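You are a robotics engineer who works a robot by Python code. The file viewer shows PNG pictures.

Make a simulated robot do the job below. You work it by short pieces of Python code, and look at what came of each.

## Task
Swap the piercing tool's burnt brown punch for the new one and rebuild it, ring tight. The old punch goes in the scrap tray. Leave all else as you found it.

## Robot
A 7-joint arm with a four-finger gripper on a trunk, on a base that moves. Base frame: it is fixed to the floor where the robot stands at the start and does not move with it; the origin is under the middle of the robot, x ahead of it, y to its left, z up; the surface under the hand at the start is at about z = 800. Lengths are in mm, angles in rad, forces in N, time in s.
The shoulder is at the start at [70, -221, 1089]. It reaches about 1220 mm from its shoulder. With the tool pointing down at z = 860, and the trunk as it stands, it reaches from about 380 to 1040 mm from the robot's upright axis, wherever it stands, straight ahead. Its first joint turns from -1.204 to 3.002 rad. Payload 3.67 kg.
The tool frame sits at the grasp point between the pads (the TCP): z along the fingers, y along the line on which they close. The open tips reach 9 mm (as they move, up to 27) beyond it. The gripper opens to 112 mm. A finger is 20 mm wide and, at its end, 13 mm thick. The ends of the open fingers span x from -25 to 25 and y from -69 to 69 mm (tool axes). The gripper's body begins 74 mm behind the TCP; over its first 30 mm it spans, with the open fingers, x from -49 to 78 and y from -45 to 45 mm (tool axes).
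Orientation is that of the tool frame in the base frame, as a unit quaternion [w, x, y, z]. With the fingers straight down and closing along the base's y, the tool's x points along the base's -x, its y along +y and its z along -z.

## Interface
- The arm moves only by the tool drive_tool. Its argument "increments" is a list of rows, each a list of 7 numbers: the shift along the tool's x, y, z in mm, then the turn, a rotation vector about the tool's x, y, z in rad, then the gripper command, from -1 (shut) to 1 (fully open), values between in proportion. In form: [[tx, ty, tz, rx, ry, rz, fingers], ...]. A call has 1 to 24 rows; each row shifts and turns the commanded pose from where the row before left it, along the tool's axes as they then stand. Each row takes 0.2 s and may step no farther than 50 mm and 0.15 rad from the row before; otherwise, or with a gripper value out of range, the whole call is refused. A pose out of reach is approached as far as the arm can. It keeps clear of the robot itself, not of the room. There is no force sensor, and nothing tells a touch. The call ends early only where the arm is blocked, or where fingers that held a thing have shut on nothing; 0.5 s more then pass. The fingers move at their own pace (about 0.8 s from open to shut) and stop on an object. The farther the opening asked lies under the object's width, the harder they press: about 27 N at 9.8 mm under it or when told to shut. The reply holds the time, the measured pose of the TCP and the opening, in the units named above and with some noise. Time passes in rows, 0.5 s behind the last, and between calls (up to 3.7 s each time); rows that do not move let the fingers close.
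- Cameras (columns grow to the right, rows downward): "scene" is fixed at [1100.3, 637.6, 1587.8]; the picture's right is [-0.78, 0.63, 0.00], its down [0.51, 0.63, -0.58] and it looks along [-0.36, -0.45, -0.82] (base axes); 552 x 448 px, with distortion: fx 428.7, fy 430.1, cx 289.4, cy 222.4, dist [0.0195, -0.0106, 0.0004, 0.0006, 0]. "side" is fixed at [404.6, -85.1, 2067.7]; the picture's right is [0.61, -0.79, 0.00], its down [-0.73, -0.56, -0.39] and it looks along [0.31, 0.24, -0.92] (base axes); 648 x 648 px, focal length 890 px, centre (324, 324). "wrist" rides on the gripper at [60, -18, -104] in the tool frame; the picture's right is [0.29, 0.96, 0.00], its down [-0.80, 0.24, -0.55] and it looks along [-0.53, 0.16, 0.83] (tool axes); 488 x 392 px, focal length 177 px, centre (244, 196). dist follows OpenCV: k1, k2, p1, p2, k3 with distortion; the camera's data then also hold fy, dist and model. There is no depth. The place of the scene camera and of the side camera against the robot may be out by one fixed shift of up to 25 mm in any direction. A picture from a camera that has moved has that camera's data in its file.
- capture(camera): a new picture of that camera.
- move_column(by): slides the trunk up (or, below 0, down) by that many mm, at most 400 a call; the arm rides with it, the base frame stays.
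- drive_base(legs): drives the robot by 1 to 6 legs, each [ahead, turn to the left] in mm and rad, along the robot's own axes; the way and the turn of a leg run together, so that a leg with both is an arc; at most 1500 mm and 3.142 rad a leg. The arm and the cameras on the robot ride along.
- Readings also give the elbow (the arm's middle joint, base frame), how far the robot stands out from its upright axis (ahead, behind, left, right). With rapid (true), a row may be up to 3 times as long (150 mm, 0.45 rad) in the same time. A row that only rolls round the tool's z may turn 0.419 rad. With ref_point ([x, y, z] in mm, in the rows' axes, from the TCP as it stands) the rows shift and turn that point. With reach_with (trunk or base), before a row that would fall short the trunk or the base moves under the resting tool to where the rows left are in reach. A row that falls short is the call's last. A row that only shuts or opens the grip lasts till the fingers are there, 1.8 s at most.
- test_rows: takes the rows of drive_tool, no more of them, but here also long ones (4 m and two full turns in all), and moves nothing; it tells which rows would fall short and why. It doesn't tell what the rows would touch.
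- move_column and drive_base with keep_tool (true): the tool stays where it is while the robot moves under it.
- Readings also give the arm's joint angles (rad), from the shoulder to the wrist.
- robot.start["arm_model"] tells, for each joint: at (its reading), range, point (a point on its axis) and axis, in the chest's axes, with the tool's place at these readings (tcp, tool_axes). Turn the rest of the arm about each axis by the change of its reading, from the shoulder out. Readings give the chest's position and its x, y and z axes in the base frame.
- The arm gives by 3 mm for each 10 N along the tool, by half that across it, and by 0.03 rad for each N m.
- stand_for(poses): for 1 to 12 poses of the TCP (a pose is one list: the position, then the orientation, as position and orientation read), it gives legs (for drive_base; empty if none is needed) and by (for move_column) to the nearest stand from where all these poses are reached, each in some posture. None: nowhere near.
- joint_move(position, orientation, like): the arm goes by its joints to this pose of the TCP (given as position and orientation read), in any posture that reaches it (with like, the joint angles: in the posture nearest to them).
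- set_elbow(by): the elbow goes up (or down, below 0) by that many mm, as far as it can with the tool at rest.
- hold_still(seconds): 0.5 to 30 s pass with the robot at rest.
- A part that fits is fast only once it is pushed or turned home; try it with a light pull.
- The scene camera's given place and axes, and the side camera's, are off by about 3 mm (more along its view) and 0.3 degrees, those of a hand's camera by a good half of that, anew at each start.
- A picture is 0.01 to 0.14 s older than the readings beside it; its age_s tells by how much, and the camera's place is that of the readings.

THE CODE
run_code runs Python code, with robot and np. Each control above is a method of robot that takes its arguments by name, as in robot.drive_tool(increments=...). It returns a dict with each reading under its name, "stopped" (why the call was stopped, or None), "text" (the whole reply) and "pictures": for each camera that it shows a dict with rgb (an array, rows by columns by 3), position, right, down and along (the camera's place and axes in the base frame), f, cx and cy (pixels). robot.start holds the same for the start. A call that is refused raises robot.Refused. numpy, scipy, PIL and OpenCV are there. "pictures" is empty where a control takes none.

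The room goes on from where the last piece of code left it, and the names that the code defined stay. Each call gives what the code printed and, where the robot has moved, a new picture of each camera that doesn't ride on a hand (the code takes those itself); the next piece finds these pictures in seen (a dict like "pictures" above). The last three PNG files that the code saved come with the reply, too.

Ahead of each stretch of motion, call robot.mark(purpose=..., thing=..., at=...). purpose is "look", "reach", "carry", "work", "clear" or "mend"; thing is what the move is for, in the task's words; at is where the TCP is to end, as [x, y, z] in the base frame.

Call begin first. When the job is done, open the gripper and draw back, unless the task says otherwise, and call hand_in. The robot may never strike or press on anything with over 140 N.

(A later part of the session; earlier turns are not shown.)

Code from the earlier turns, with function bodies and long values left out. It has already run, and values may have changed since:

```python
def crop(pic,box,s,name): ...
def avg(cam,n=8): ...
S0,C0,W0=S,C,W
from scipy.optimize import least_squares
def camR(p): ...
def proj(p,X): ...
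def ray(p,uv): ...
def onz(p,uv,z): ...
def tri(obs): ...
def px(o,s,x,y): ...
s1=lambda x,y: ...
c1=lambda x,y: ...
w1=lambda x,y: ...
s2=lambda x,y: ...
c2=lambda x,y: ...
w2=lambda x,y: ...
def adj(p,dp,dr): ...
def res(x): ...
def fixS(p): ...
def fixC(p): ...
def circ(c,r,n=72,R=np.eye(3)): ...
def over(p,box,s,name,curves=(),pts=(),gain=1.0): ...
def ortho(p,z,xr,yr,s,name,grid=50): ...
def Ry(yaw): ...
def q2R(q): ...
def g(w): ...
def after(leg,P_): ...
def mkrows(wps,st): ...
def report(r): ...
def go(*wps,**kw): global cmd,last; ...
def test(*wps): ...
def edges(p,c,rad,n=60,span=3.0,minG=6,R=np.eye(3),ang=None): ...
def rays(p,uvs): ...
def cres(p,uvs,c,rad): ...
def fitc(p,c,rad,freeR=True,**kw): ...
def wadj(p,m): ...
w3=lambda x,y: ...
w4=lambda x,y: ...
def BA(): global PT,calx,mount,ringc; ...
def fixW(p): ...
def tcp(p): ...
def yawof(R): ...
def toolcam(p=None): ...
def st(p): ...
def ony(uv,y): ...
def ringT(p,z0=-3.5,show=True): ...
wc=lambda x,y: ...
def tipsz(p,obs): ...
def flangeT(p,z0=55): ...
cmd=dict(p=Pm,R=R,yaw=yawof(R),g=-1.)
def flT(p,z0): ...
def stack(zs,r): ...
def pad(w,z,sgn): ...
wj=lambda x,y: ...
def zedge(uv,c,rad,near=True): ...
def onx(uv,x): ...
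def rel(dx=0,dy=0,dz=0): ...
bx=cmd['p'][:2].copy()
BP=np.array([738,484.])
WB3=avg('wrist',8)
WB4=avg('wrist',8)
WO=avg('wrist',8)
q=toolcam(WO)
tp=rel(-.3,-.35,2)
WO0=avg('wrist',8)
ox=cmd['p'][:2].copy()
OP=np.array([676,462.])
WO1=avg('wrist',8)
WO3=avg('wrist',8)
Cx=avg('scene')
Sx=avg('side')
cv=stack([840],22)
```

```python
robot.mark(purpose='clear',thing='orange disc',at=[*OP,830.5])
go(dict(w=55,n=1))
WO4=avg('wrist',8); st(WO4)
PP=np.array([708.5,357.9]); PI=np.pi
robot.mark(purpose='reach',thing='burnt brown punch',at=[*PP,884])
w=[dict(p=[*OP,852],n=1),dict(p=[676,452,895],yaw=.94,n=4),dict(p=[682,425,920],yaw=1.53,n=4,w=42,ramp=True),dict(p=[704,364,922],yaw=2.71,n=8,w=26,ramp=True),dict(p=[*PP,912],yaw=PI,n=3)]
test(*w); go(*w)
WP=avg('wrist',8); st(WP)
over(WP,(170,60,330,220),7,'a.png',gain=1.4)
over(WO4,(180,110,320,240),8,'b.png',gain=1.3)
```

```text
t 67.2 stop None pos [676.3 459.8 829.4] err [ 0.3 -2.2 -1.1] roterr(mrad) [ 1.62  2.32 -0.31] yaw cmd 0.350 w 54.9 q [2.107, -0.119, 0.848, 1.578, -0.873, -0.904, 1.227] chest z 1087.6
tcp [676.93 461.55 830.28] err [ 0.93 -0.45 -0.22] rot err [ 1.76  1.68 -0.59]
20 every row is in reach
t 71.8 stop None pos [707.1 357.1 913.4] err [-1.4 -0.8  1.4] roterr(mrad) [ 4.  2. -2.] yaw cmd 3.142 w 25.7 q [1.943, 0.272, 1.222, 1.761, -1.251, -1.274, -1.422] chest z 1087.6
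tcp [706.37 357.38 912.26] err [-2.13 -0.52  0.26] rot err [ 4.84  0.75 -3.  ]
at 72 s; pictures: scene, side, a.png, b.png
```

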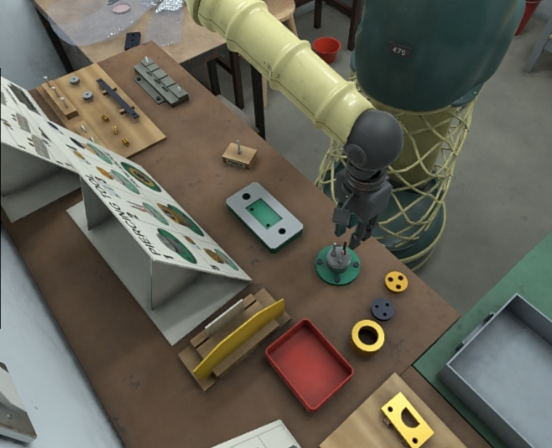

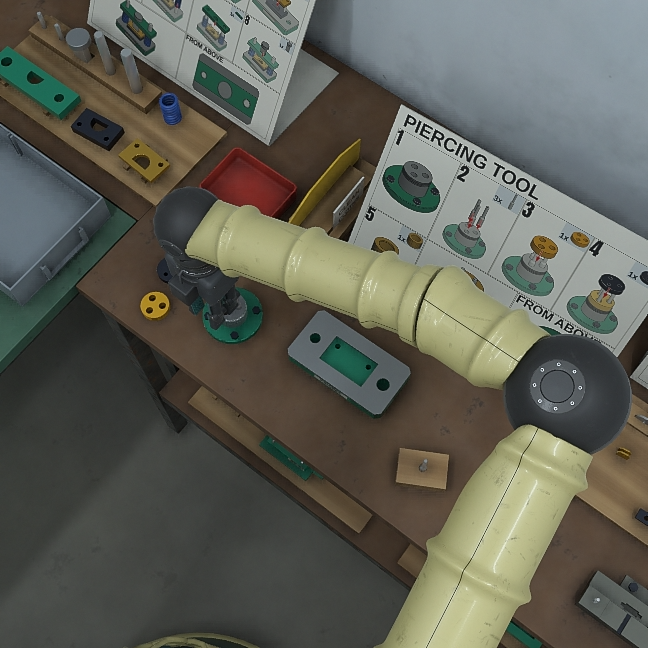

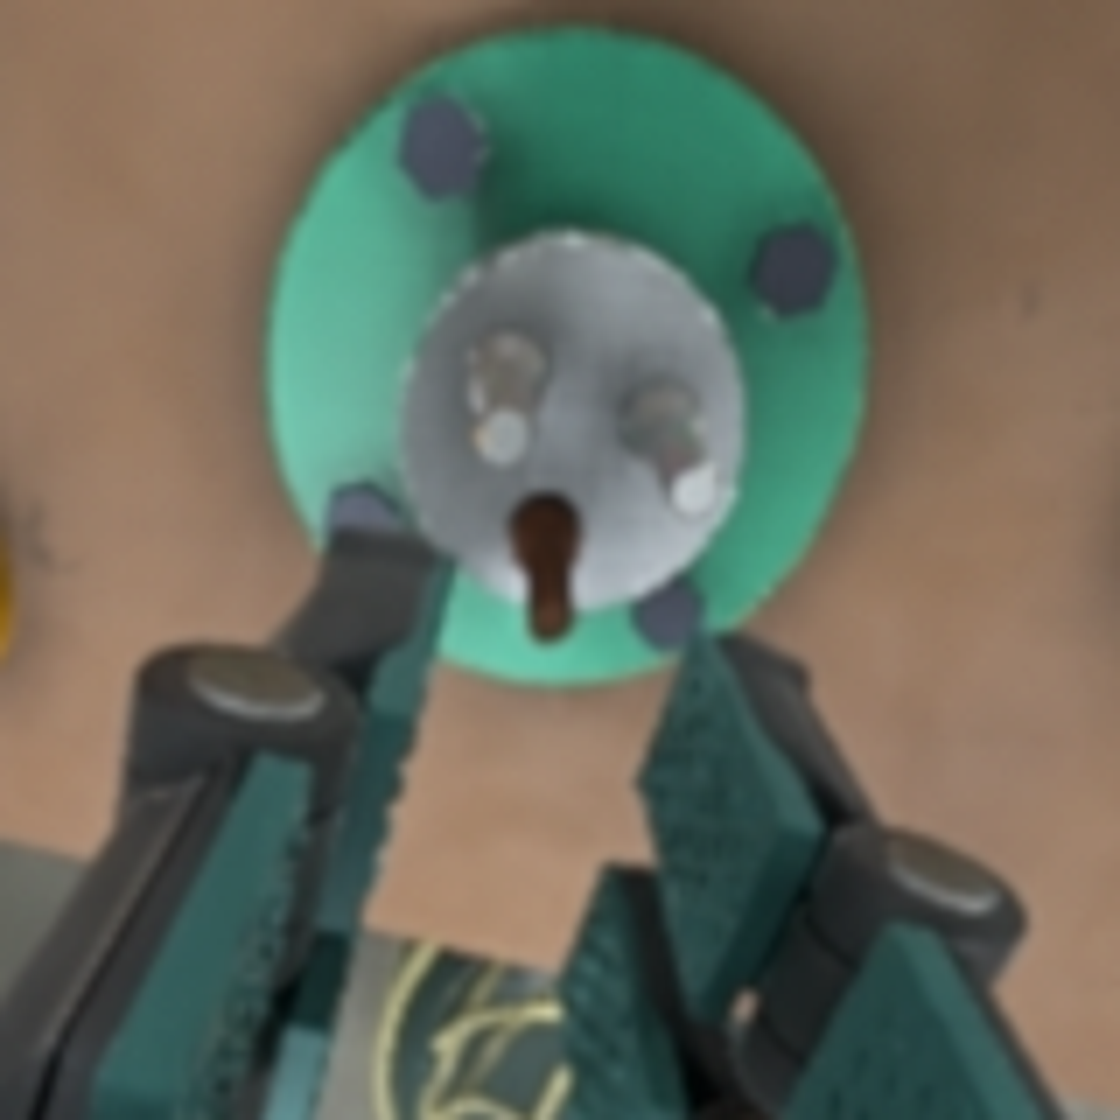

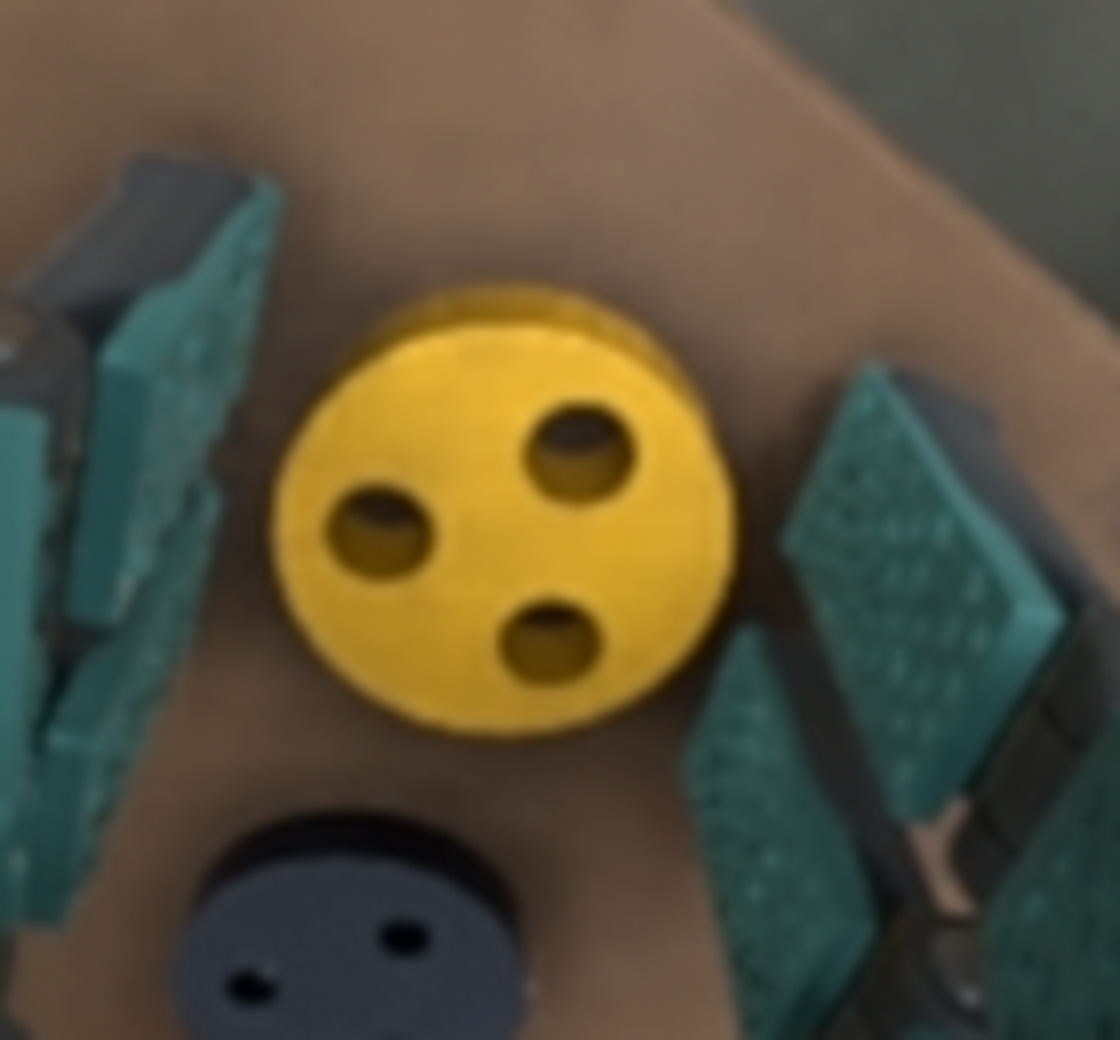

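```python
wp=lambda x,y:px((170,60),7,x,y)
q=toolcam(WP)
def fit3(q,c0,rad,**kw):
    c,rr,e=fitc(q,c0,rad,**kw)
    o=least_squares(lambda x:cres(q,e,x,rad),c); return o.x,len(e)
fl,n=fit3(q,[30,0,103],46,span=4,n=90); print('flange',fl,n)
zt=fl[2]-31
print('holder',fitc(q,[*fl[:2],zt],23,span=2)[:2])
for k,uv,dz in [('A',(501,438),71.5),('B',(693,490),71.5),('br tip',(550,619),70.5),('br shank',(545,532),36),('b',(441,147),5.5),('b',(795,270),5.5)]:
    print(k,onz(q,wp(*uv),fl[2]-dz)-fl)
for nm,p,z,r_,hs in [('orange',WO3,18.8,5.5,[(579,454),(378,532),(549,642)]),('black',WB3,20.7,3.4,[(577,442),(381,520),(548,630)])]:
    qq=toolcam(p); c,rr,e=fitc(qq,[0,0,z],22,span=2,ang=(1.1,4.6)); print(nm,c,rr)
    H=[]
    for h in hs:
        c1_,r1,e=fitc(qq,onz(qq,wj(*h),z),r_,span=1.5,n=30); H.append(c1_); print('  ',c1_,round(r1,2))
    H=np.array(H); m=H.mean(0); print('  mean',m,np.linalg.norm(H-m,axis=1),np.degrees(np.arctan2(*((H-m)@Ry(.35).T)[:,1::-1].T)))
```

```text
flange [ 30.55  -0.41 103.09] 74
holder (array([30.87, -1.  , 72.09]), np.float64(23.529699011951568))
A [  5.34 -11.43 -71.5 ]
B [  6.25   9.37 -71.5 ]
br tip [-11.61  -0.72 -70.5 ]
br shank [-11.21  -0.74 -36.  ]
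b [ 26.19 -26.83  -5.5 ]
b [26.59 25.43 -5.5 ]
orange [-0.99  0.11 18.8 ] 22.20182537866035
   [10.49  4.18 18.8 ] 5.25
   [ -2.99 -11.85  18.8 ] 5.29
   [-10.19   7.87  18.8 ] 5.21
  mean [-0.9   0.07 18.8 ] [12.11 12.1  12.13] [-179.8   -59.97   60.07]
black [-0.36 -0.11 20.7 ] 22.403731588582517
   [10.89  4.02 20.7 ] 3.19
   [ -2.58 -11.89  20.7 ] 3.1
   [-9.75  7.73 20.7 ] 3.09
  mean [-0.48 -0.05 20.7 ] [12.08 12.03 12.1 ] [-179.61  -59.89   60.05]
at 72 s; pictures: none, as the robot has not moved
```

```python
tp=rel(1,-1.15,0); PP=tp[:2].copy()
go(dict(p=[*PP,902],n=1,tilt=[-.004,-.0014,.002]),dict(p=[*PP,883],n=2,w=20))
WP1=avg('wrist',8); st(WP1)
over(WP1,(170,60,330,220),7,'a.png',gain=1.4)
q=toolcam(WP1); print(fit3(q,[30,0,74],46,span=4,n=90)); print(fit3(q,[30,0,43],23.5,span=2,n=90))
```

```text
t 72.9 stop None pos [707.3 357.3 883. ] err [-2.2  -1.75  0.  ] roterr(mrad) [ 4.01 -4.6  -3.99] yaw cmd 3.142 w 19.5 q [1.913, 0.26, 1.199, 1.759, -1.288, -1.251, -1.41] chest z 1088.7
tcp [708.46 358.24 883.62] err [-1.04 -0.81  0.62] rot err [ 2.16 -2.19 -2.53]
(array([28.53,  0.13, 74.2 ]), 66)
(array([28.88,  0.06, 46.15]), 46)
at 73 s; pictures: scene, side, a.png
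```

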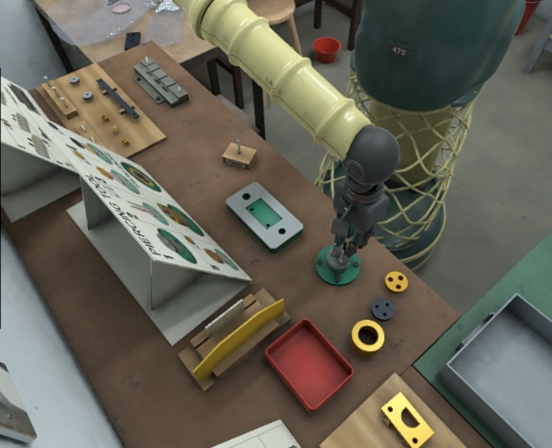

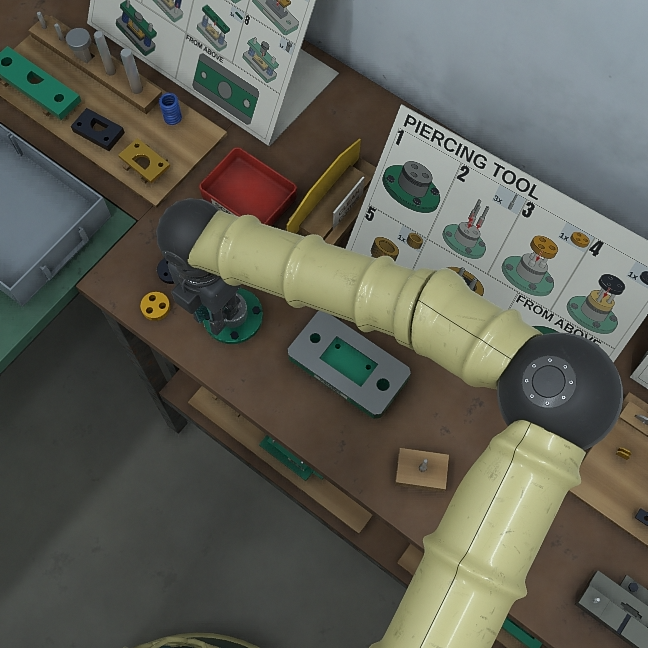

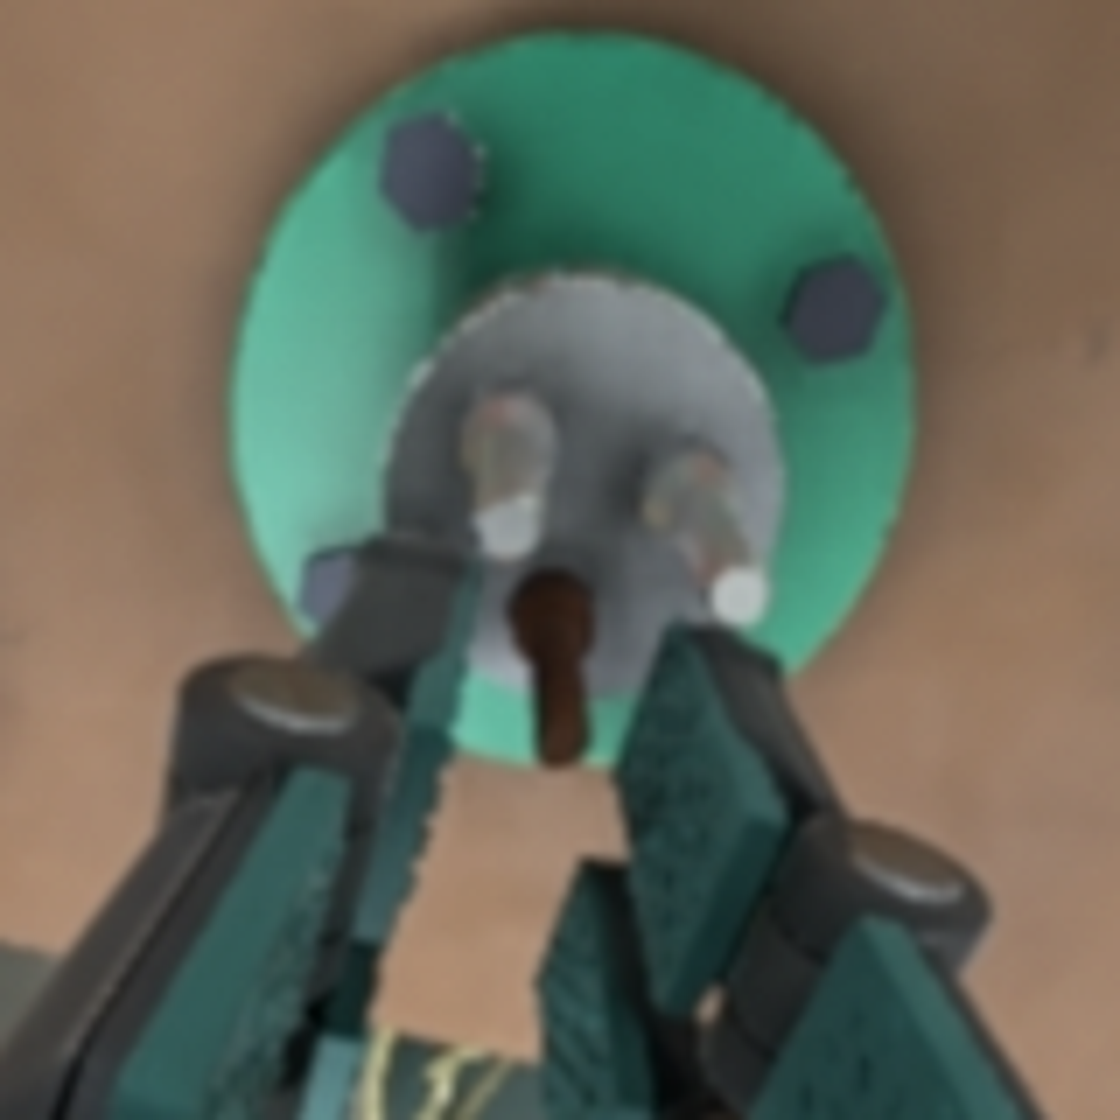

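```python
for k,uv,z in [('A',(508,528),3),('B',(739,594),3),('br tip',(562,740),4),('br shank',(551,616),38)]: print(k,onz(q,wp(*uv),z))
go(dict(w=0,n=1))
WP2=avg('wrist',8); st(WP2); oldcmd=dict(cmd)
robot.mark(purpose='carry',thing='burnt brown punch',at=[903,475,870])
go(dict(p=[*PP,889],n=2))
WP3=avg('wrist',8); st(WP3)
over(WP2,(200,90,310,200),10,'a.png',gain=1.6)
over(WP3,(200,90,310,200),10,'b.png',gain=1.6)
Cx=avg('scene');over(fixC(Cx),(315,220,375,280),17,'c.png',pts=[PT['pA'],PT['pB'],PT['pBrown']],gain=1.5)
```

```text
A [ 34.67 -10.55   3.  ]
B [35.1  10.27  3.  ]
br tip [17.22 -0.07  4.  ]
br shank [17.62 -0.46 38.  ]
t 73.4 stop None pos [707.6 357.1 882.7] err [-1.9  -1.95 -0.3 ] roterr(mrad) [ 4.01 -4.6  -3.99] yaw cmd 3.142 w 6.0 q [1.913, 0.262, 1.199, 1.761, -1.288, -1.251, -1.41] chest z 1088.6
tcp [708.84 358.08 883.32] err [-0.66 -0.97  0.32] rot err [ 2.52 -2.02 -2.57]
t 74.2 stop None pos [708.8 357.6 888.9] err [-0.7  -1.45 -0.1 ] roterr(mrad) [ 4.01 -2.6  -3.99] yaw cmd 3.142 w 6.0 q [1.92, 0.264, 1.203, 1.759, -1.279, -1.255, -1.414] chest z 1088.6
tcp [708.19 358.07 888.34] err [-1.31 -0.98 -0.66] rot err [ 3.63 -1.46 -2.19]
at 74 s; pictures: scene, side, a.png, b.png, c.png
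```

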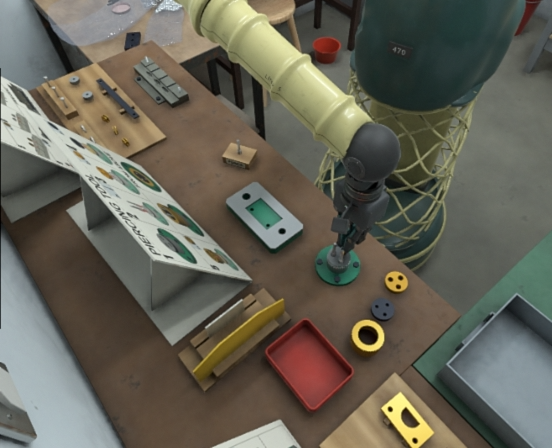

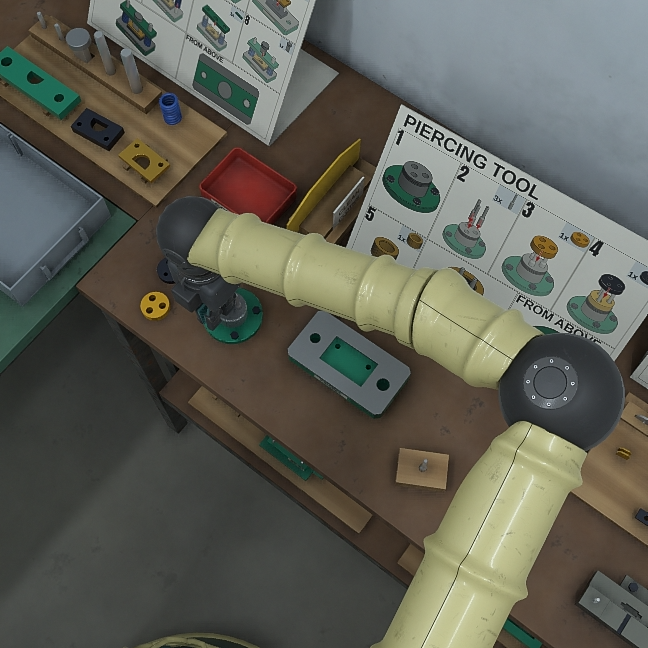

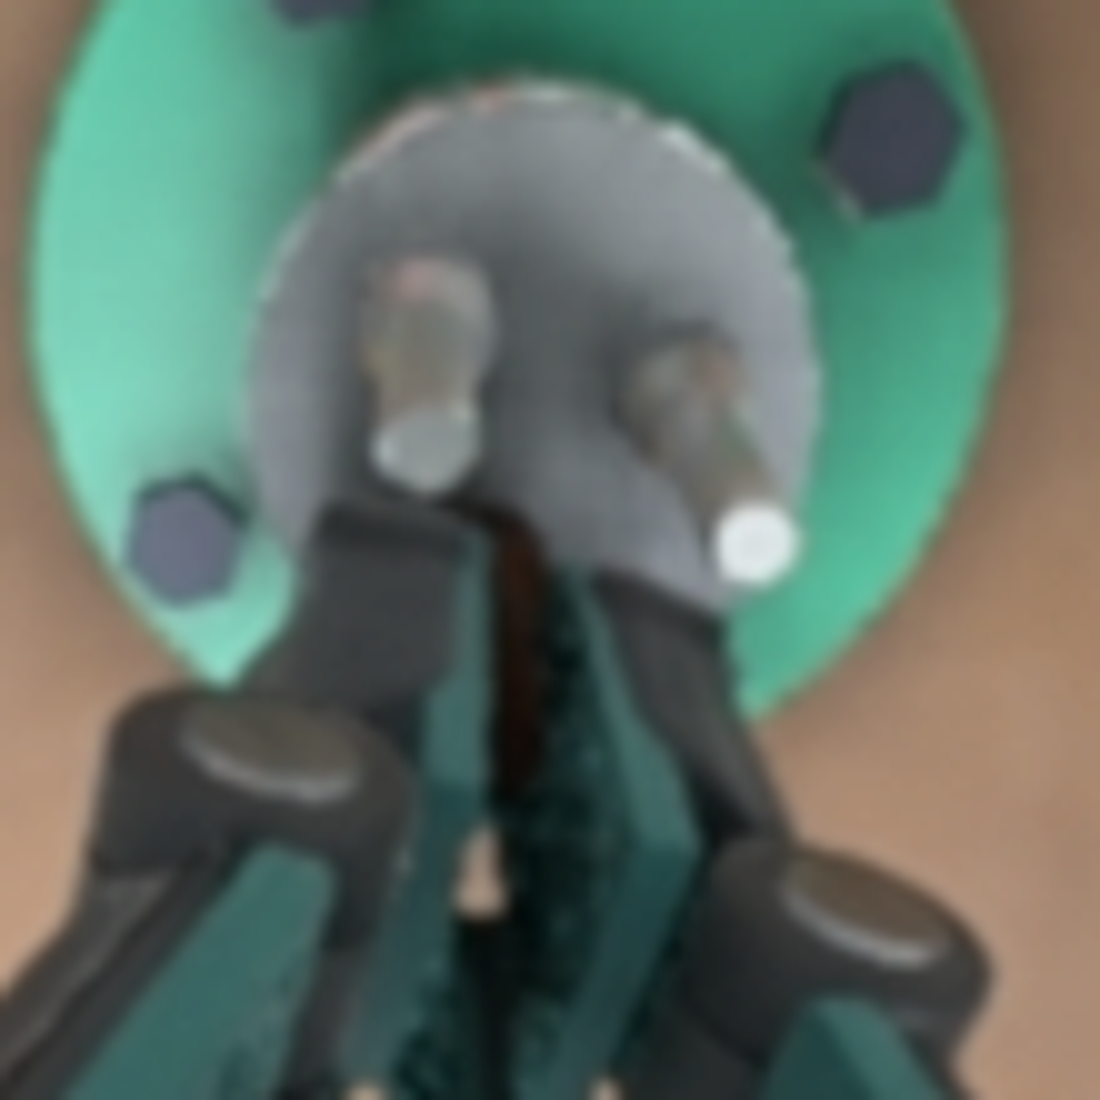

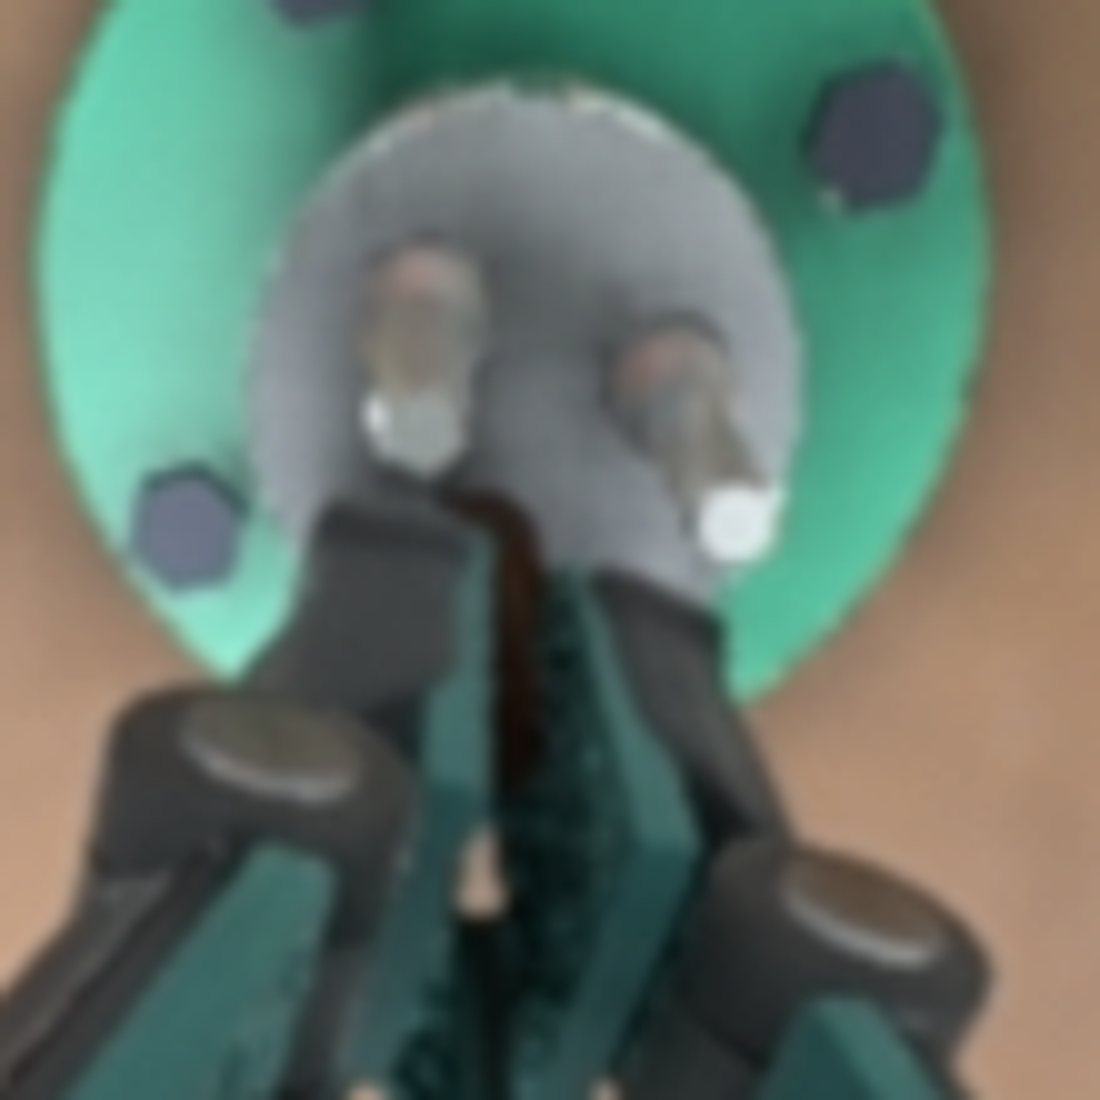

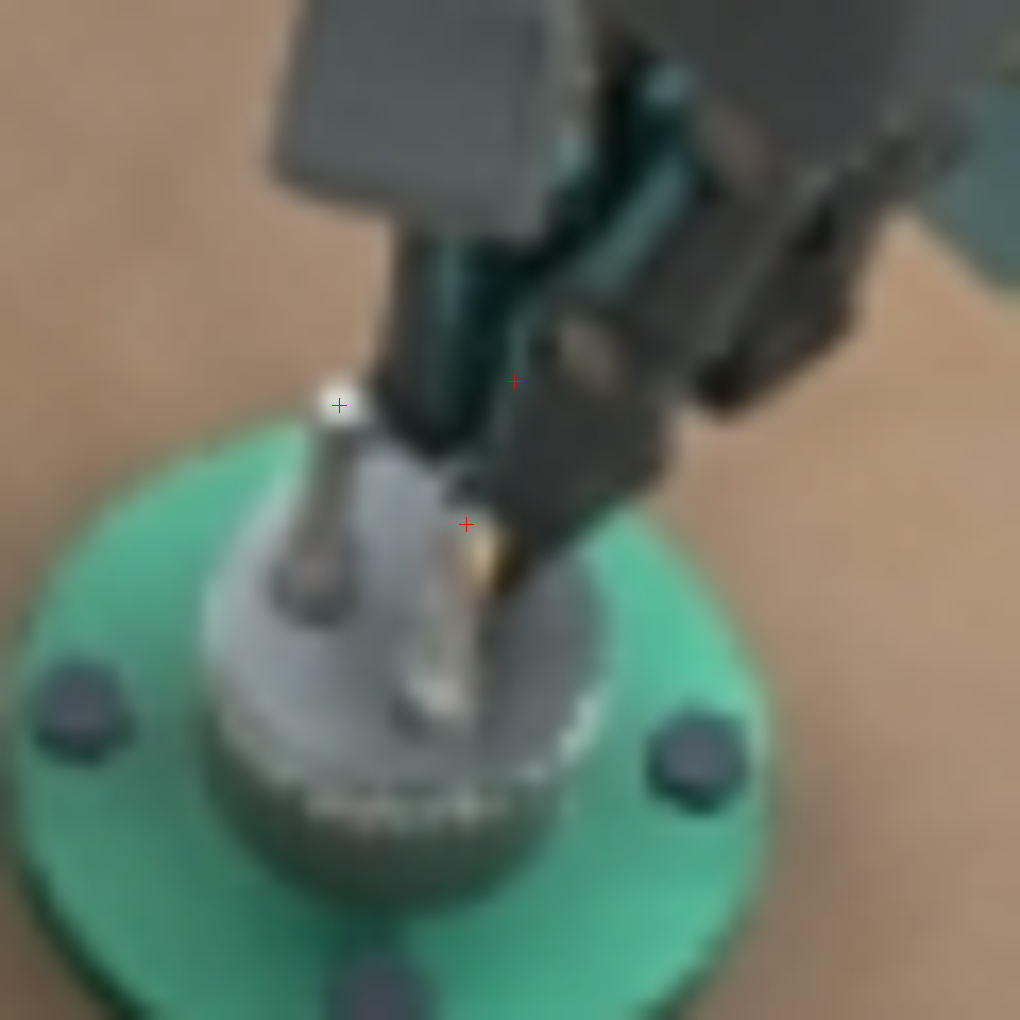

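```python
go(dict(p=[*PP,908],n=3))
WP4=avg('wrist',8); st(WP4)
over(WP4,(200,80,310,190),10,'a.png',gain=1.8)
Cx=avg('scene');over(fixC(Cx),(315,220,375,280),17,'c.png',gain=1.8)
```

```text
t 75.1 stop None pos [708.  357.8 908.3] err [-1.5  -1.25  0.3 ] roterr(mrad) [ 4.01 -4.6  -3.99] yaw cmd 3.142 w 6.0 q [1.944, 0.264, 1.211, 1.758, -1.255, -1.271, -1.421] chest z 1088.6
tcp [709.08 358.94 908.72] err [-0.42 -0.11  0.72] rot err [ 4.03 -3.3  -2.65]
at 75 s; pictures: scene, side, a.png, c.png
```

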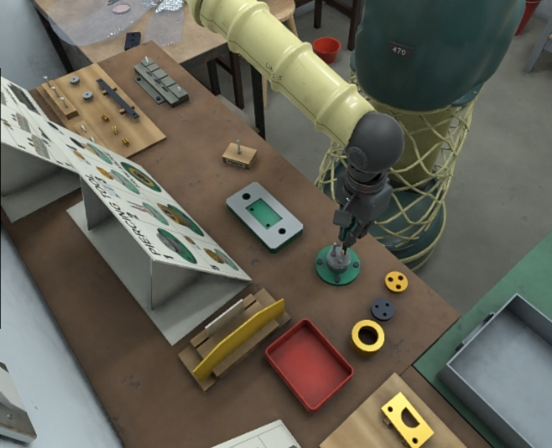

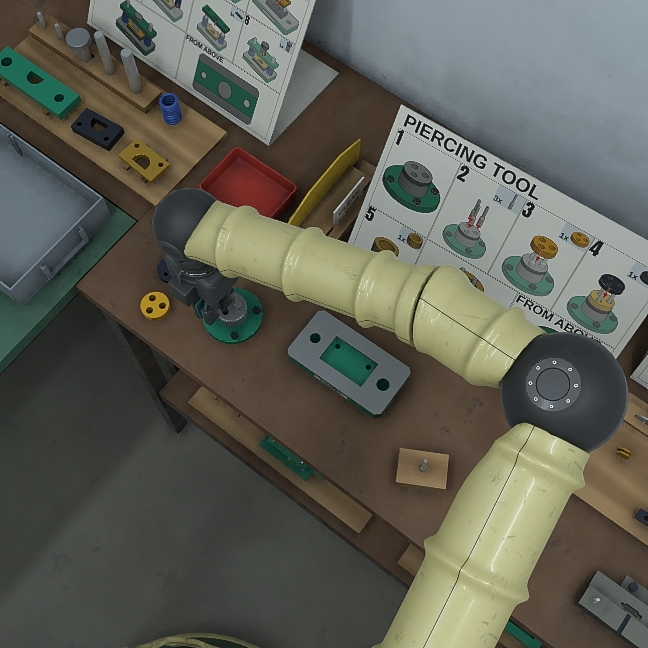

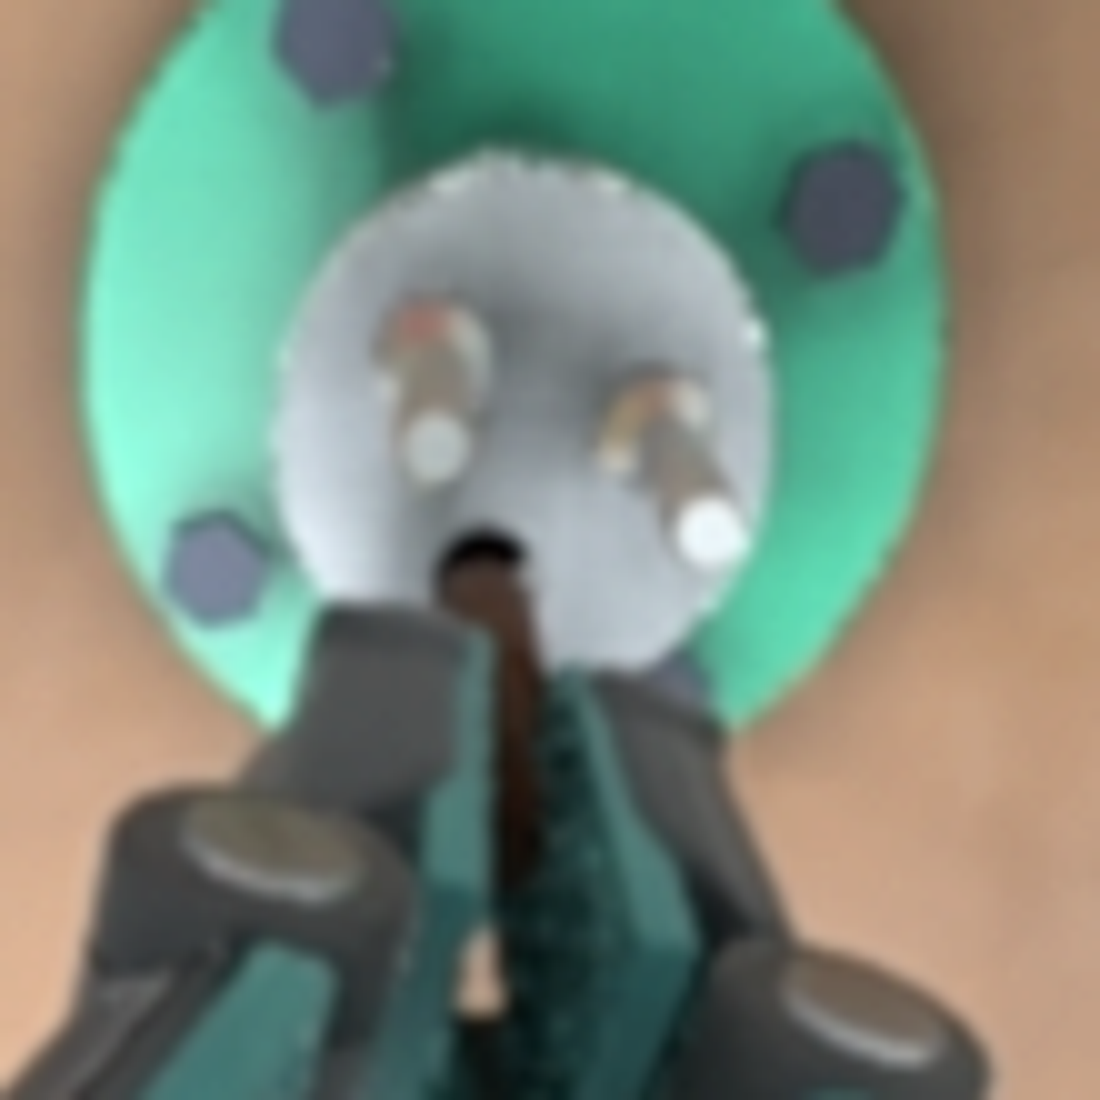

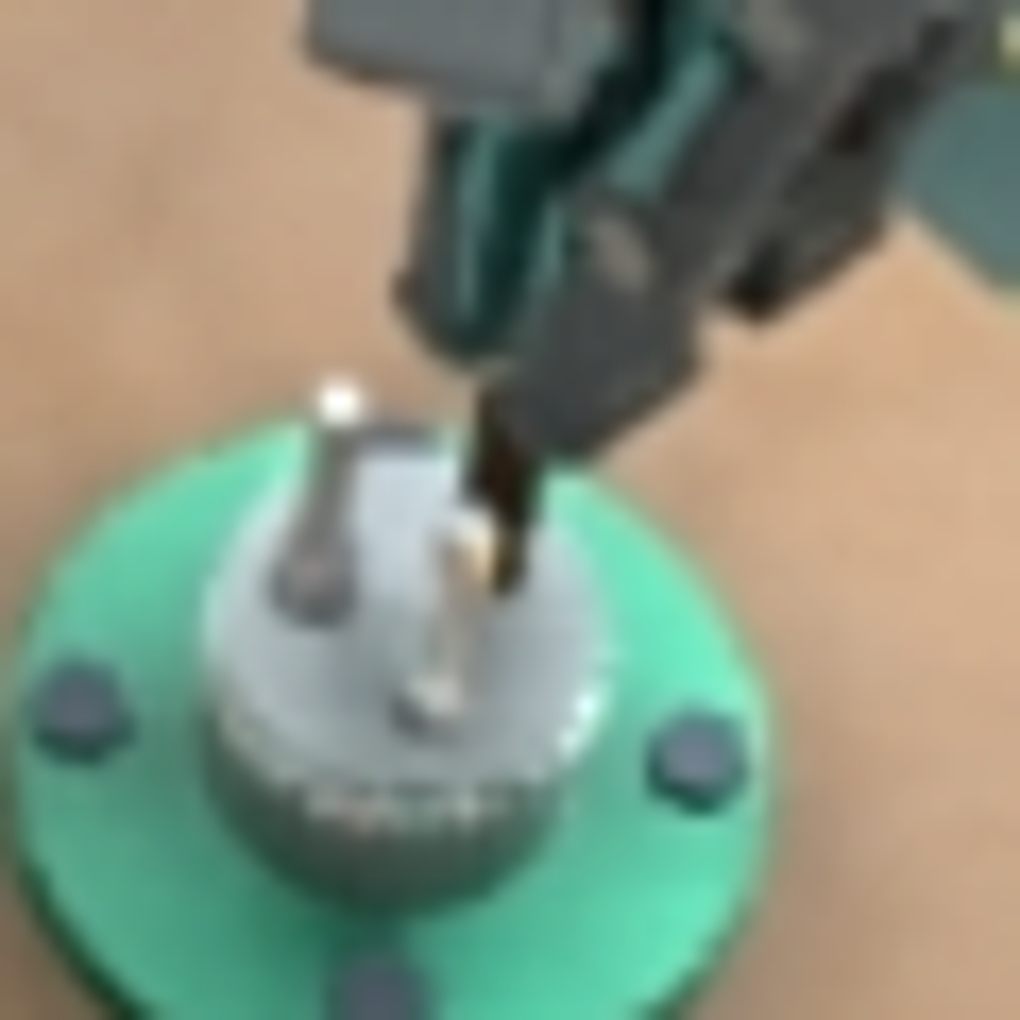

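```python
w5=lambda x,y:px((200,80),10,x,y)
zb=zedge(w5(485,562),np.array([17.4,-.3]),5); zh=zedge(w5(485,530),np.array([17.4,-.3]),5.3); print(zb,zh)
s3=lambda x,y:px((170,110),5,x,y)
for a,b in [((335,187),(311,411)),((148,385),(353,371)),((440,592),(306,319)),((635,388),(264,353))]:
    print(tri([(fixS(S0),s3(*a)),(fixC(C0),np.array(b))]))
SP=np.array([908,474.])
w=[dict(p=[*PP,948],n=2),dict(p=[725,369,962],n=1),dict(p=[880,458,950],n=5),dict(p=[903,471,920],n=1),dict(p=[*SP,885],n=1),dict(p=[*SP,866],n=2)]
test(*w)
```

```text
55.56608540055393 65.37394027170302
(array([964.88, 537.52, 828.91]), [array([ 0.75, -0.07]), array([0.76, 0.07])])
(array([868.83, 535.17, 831.65]), [array([ 0.45, -0.01]), array([0.42, 0.04])])
(array([869.22, 413.66, 829.9 ]), [array([ 0.74, -0.09]), array([0.63, 0.05])])
(array([966.44, 413.36, 826.68]), [array([ 0.58, -0.11]), array([0.54, 0.04])])
12 every row is in reach
at 75 s; pictures: scene, side
```

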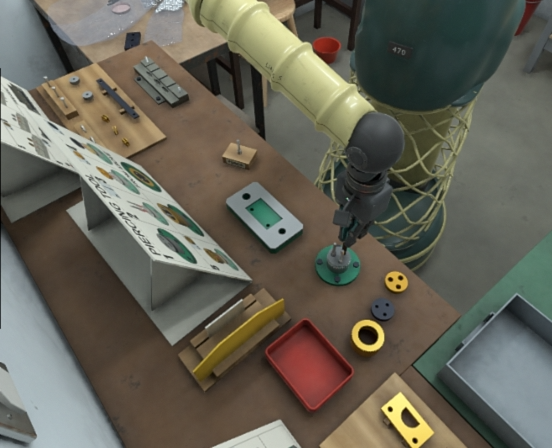

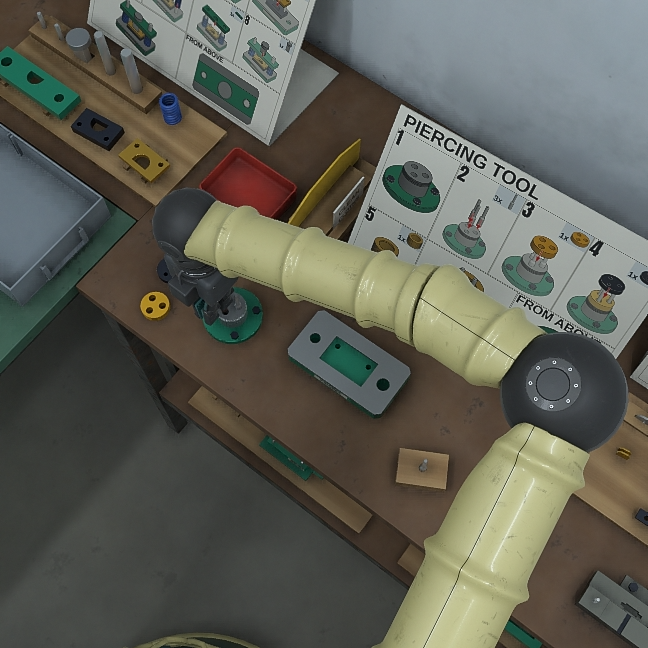

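```python
SP=np.array([900,480.]); T0=[-.004,-.0014,.002]
robot.mark(purpose='carry',thing='burnt brown punch',at=[*SP,862])
w=[dict(p=[*PP,946],n=2),dict(p=[725,369,960],n=1),dict(p=[875,462,948],n=5,tilt=[.22,0,0]),dict(p=[897,477,915],n=1,tilt=[.3,0,0]),dict(p=[*SP,882],n=1),dict(p=[*SP,862],n=2)]
test(*w); go(*w)
Wx=avg('wrist',4); st(Wx)
over(Wx,(0,0,488,392),2.2,'a.png',gain=1.3)
Cx=avg('scene');over(fixC(Cx),(250,300,400,448),7,'c.png',gain=1.4)
```

```text
12 every row is in reach
t 77.9 stop None pos [898.7 477.1 860.9] err [-1.3 -2.9 -1.1] roterr(mrad) [-0.93 -0.3   1.98] yaw cmd 3.142 w 6.0 q [1.714, 0.159, 1.293, 1.196, -1.265, -1.1, -1.834] chest z 1087.5
tcp [900.1  477.82 861.21] err [ 0.1  -2.18 -0.79] rot err [0.26 1.42 3.98]
at 78 s; pictures: scene, side, a.png, c.png
```

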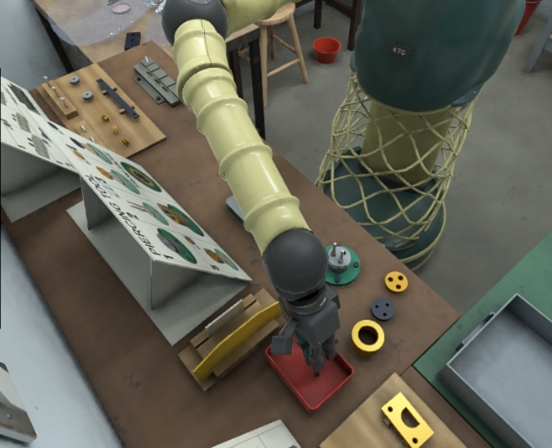

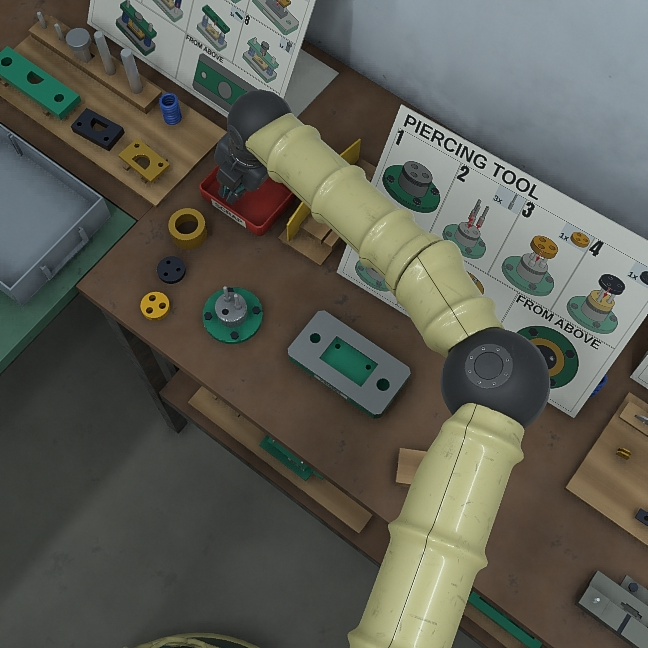

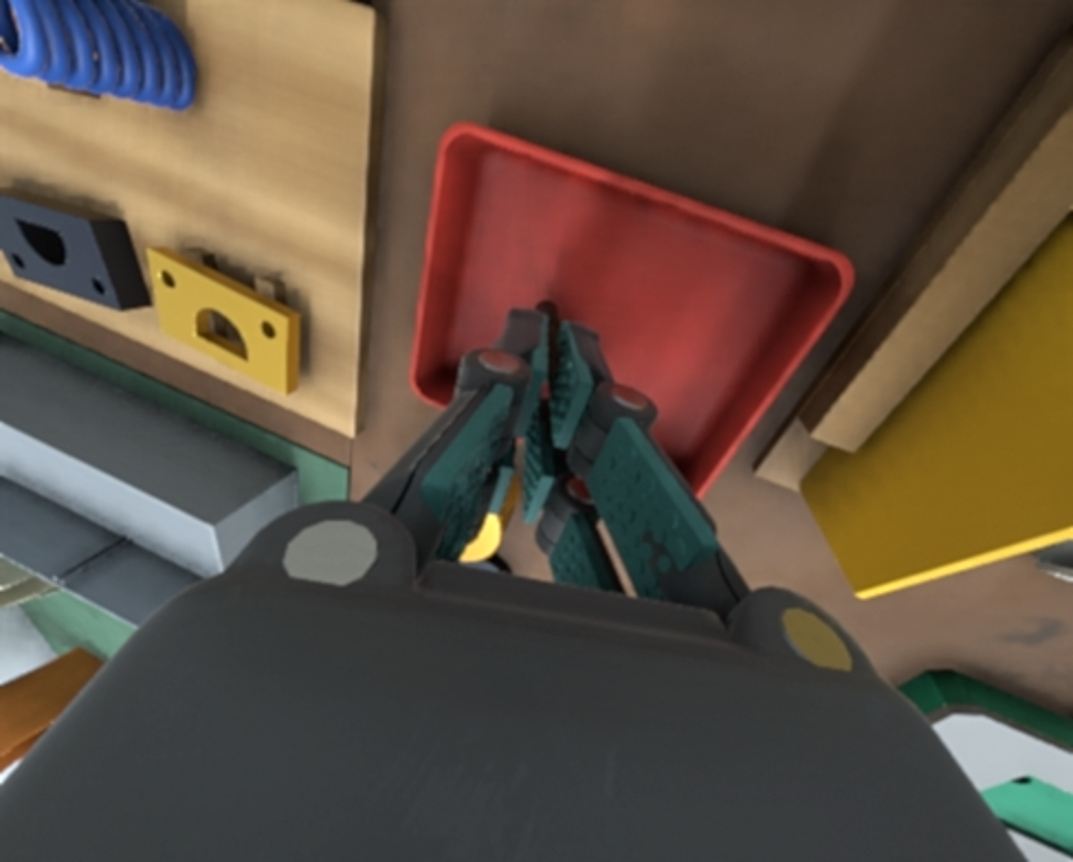

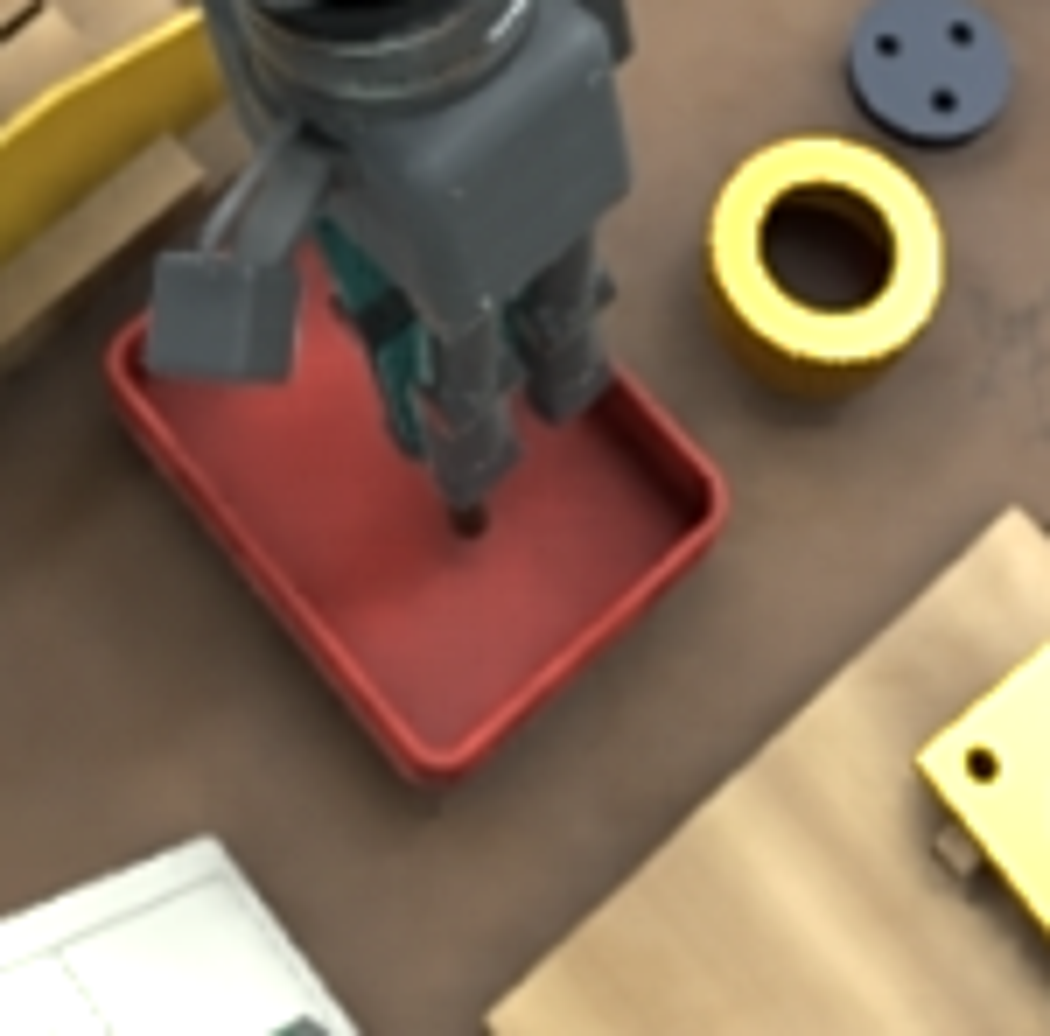

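```python
Sempty=avg('side')
robot.mark(purpose='clear',thing='burnt brown punch',at=[898,473,900])
go(dict(w=40,n=1),dict(p=[898,473,900],n=2))
Wx=avg('wrist',4); over(Wx,(120,30,420,260),3.5,'a.png',gain=1.3)
NP=np.array([701.4,-10.8])
robot.mark(purpose='reach',thing='new punch',at=[*NP,869])
w=[dict(p=[885,452,938],n=1,tilt=[.2,0,0]),dict(p=[722,45,940],n=10,tilt=T0,w=26,ramp=True),dict(p=[705,0,928],n=1),dict(p=[*NP,897],n=2)]
test(*w); go(*w)
WN=avg('wrist',8); st(WN)
over(WN,(170,60,330,220),7,'b.png',gain=1.2)
over(fixS(Sempty),(200,275,264,339),16,'c.png',gain=1.7)
```

```text
t 79.4 stop None pos [896.1 472.2 899.7] err [-1.9 -0.8 -0.3] roterr(mrad) [-0.93 -0.3   1.98] yaw cmd 3.142 w 40.1 q [1.752, 0.178, 1.314, 1.222, -1.248, -1.136, -1.826] chest z 1087.3
14 every row is in reach
t 82.7 stop None pos [700.6 -11.2 896.7] err [-0.8 -0.4 -0.3] roterr(mrad) [-2.  -0.6  2. ] yaw cmd 3.142 w 25.9 q [2.079, 1.021, 1.063, 2.304, -1.422, -1.358, -1.604] chest z 1087.9
tcp [700.99 -10.69 897.77] err [-0.41  0.11  0.77] rot err [-2.48 -1.07  0.02]
at 83 s; pictures: scene, side, a.png, b.png, c.png
```

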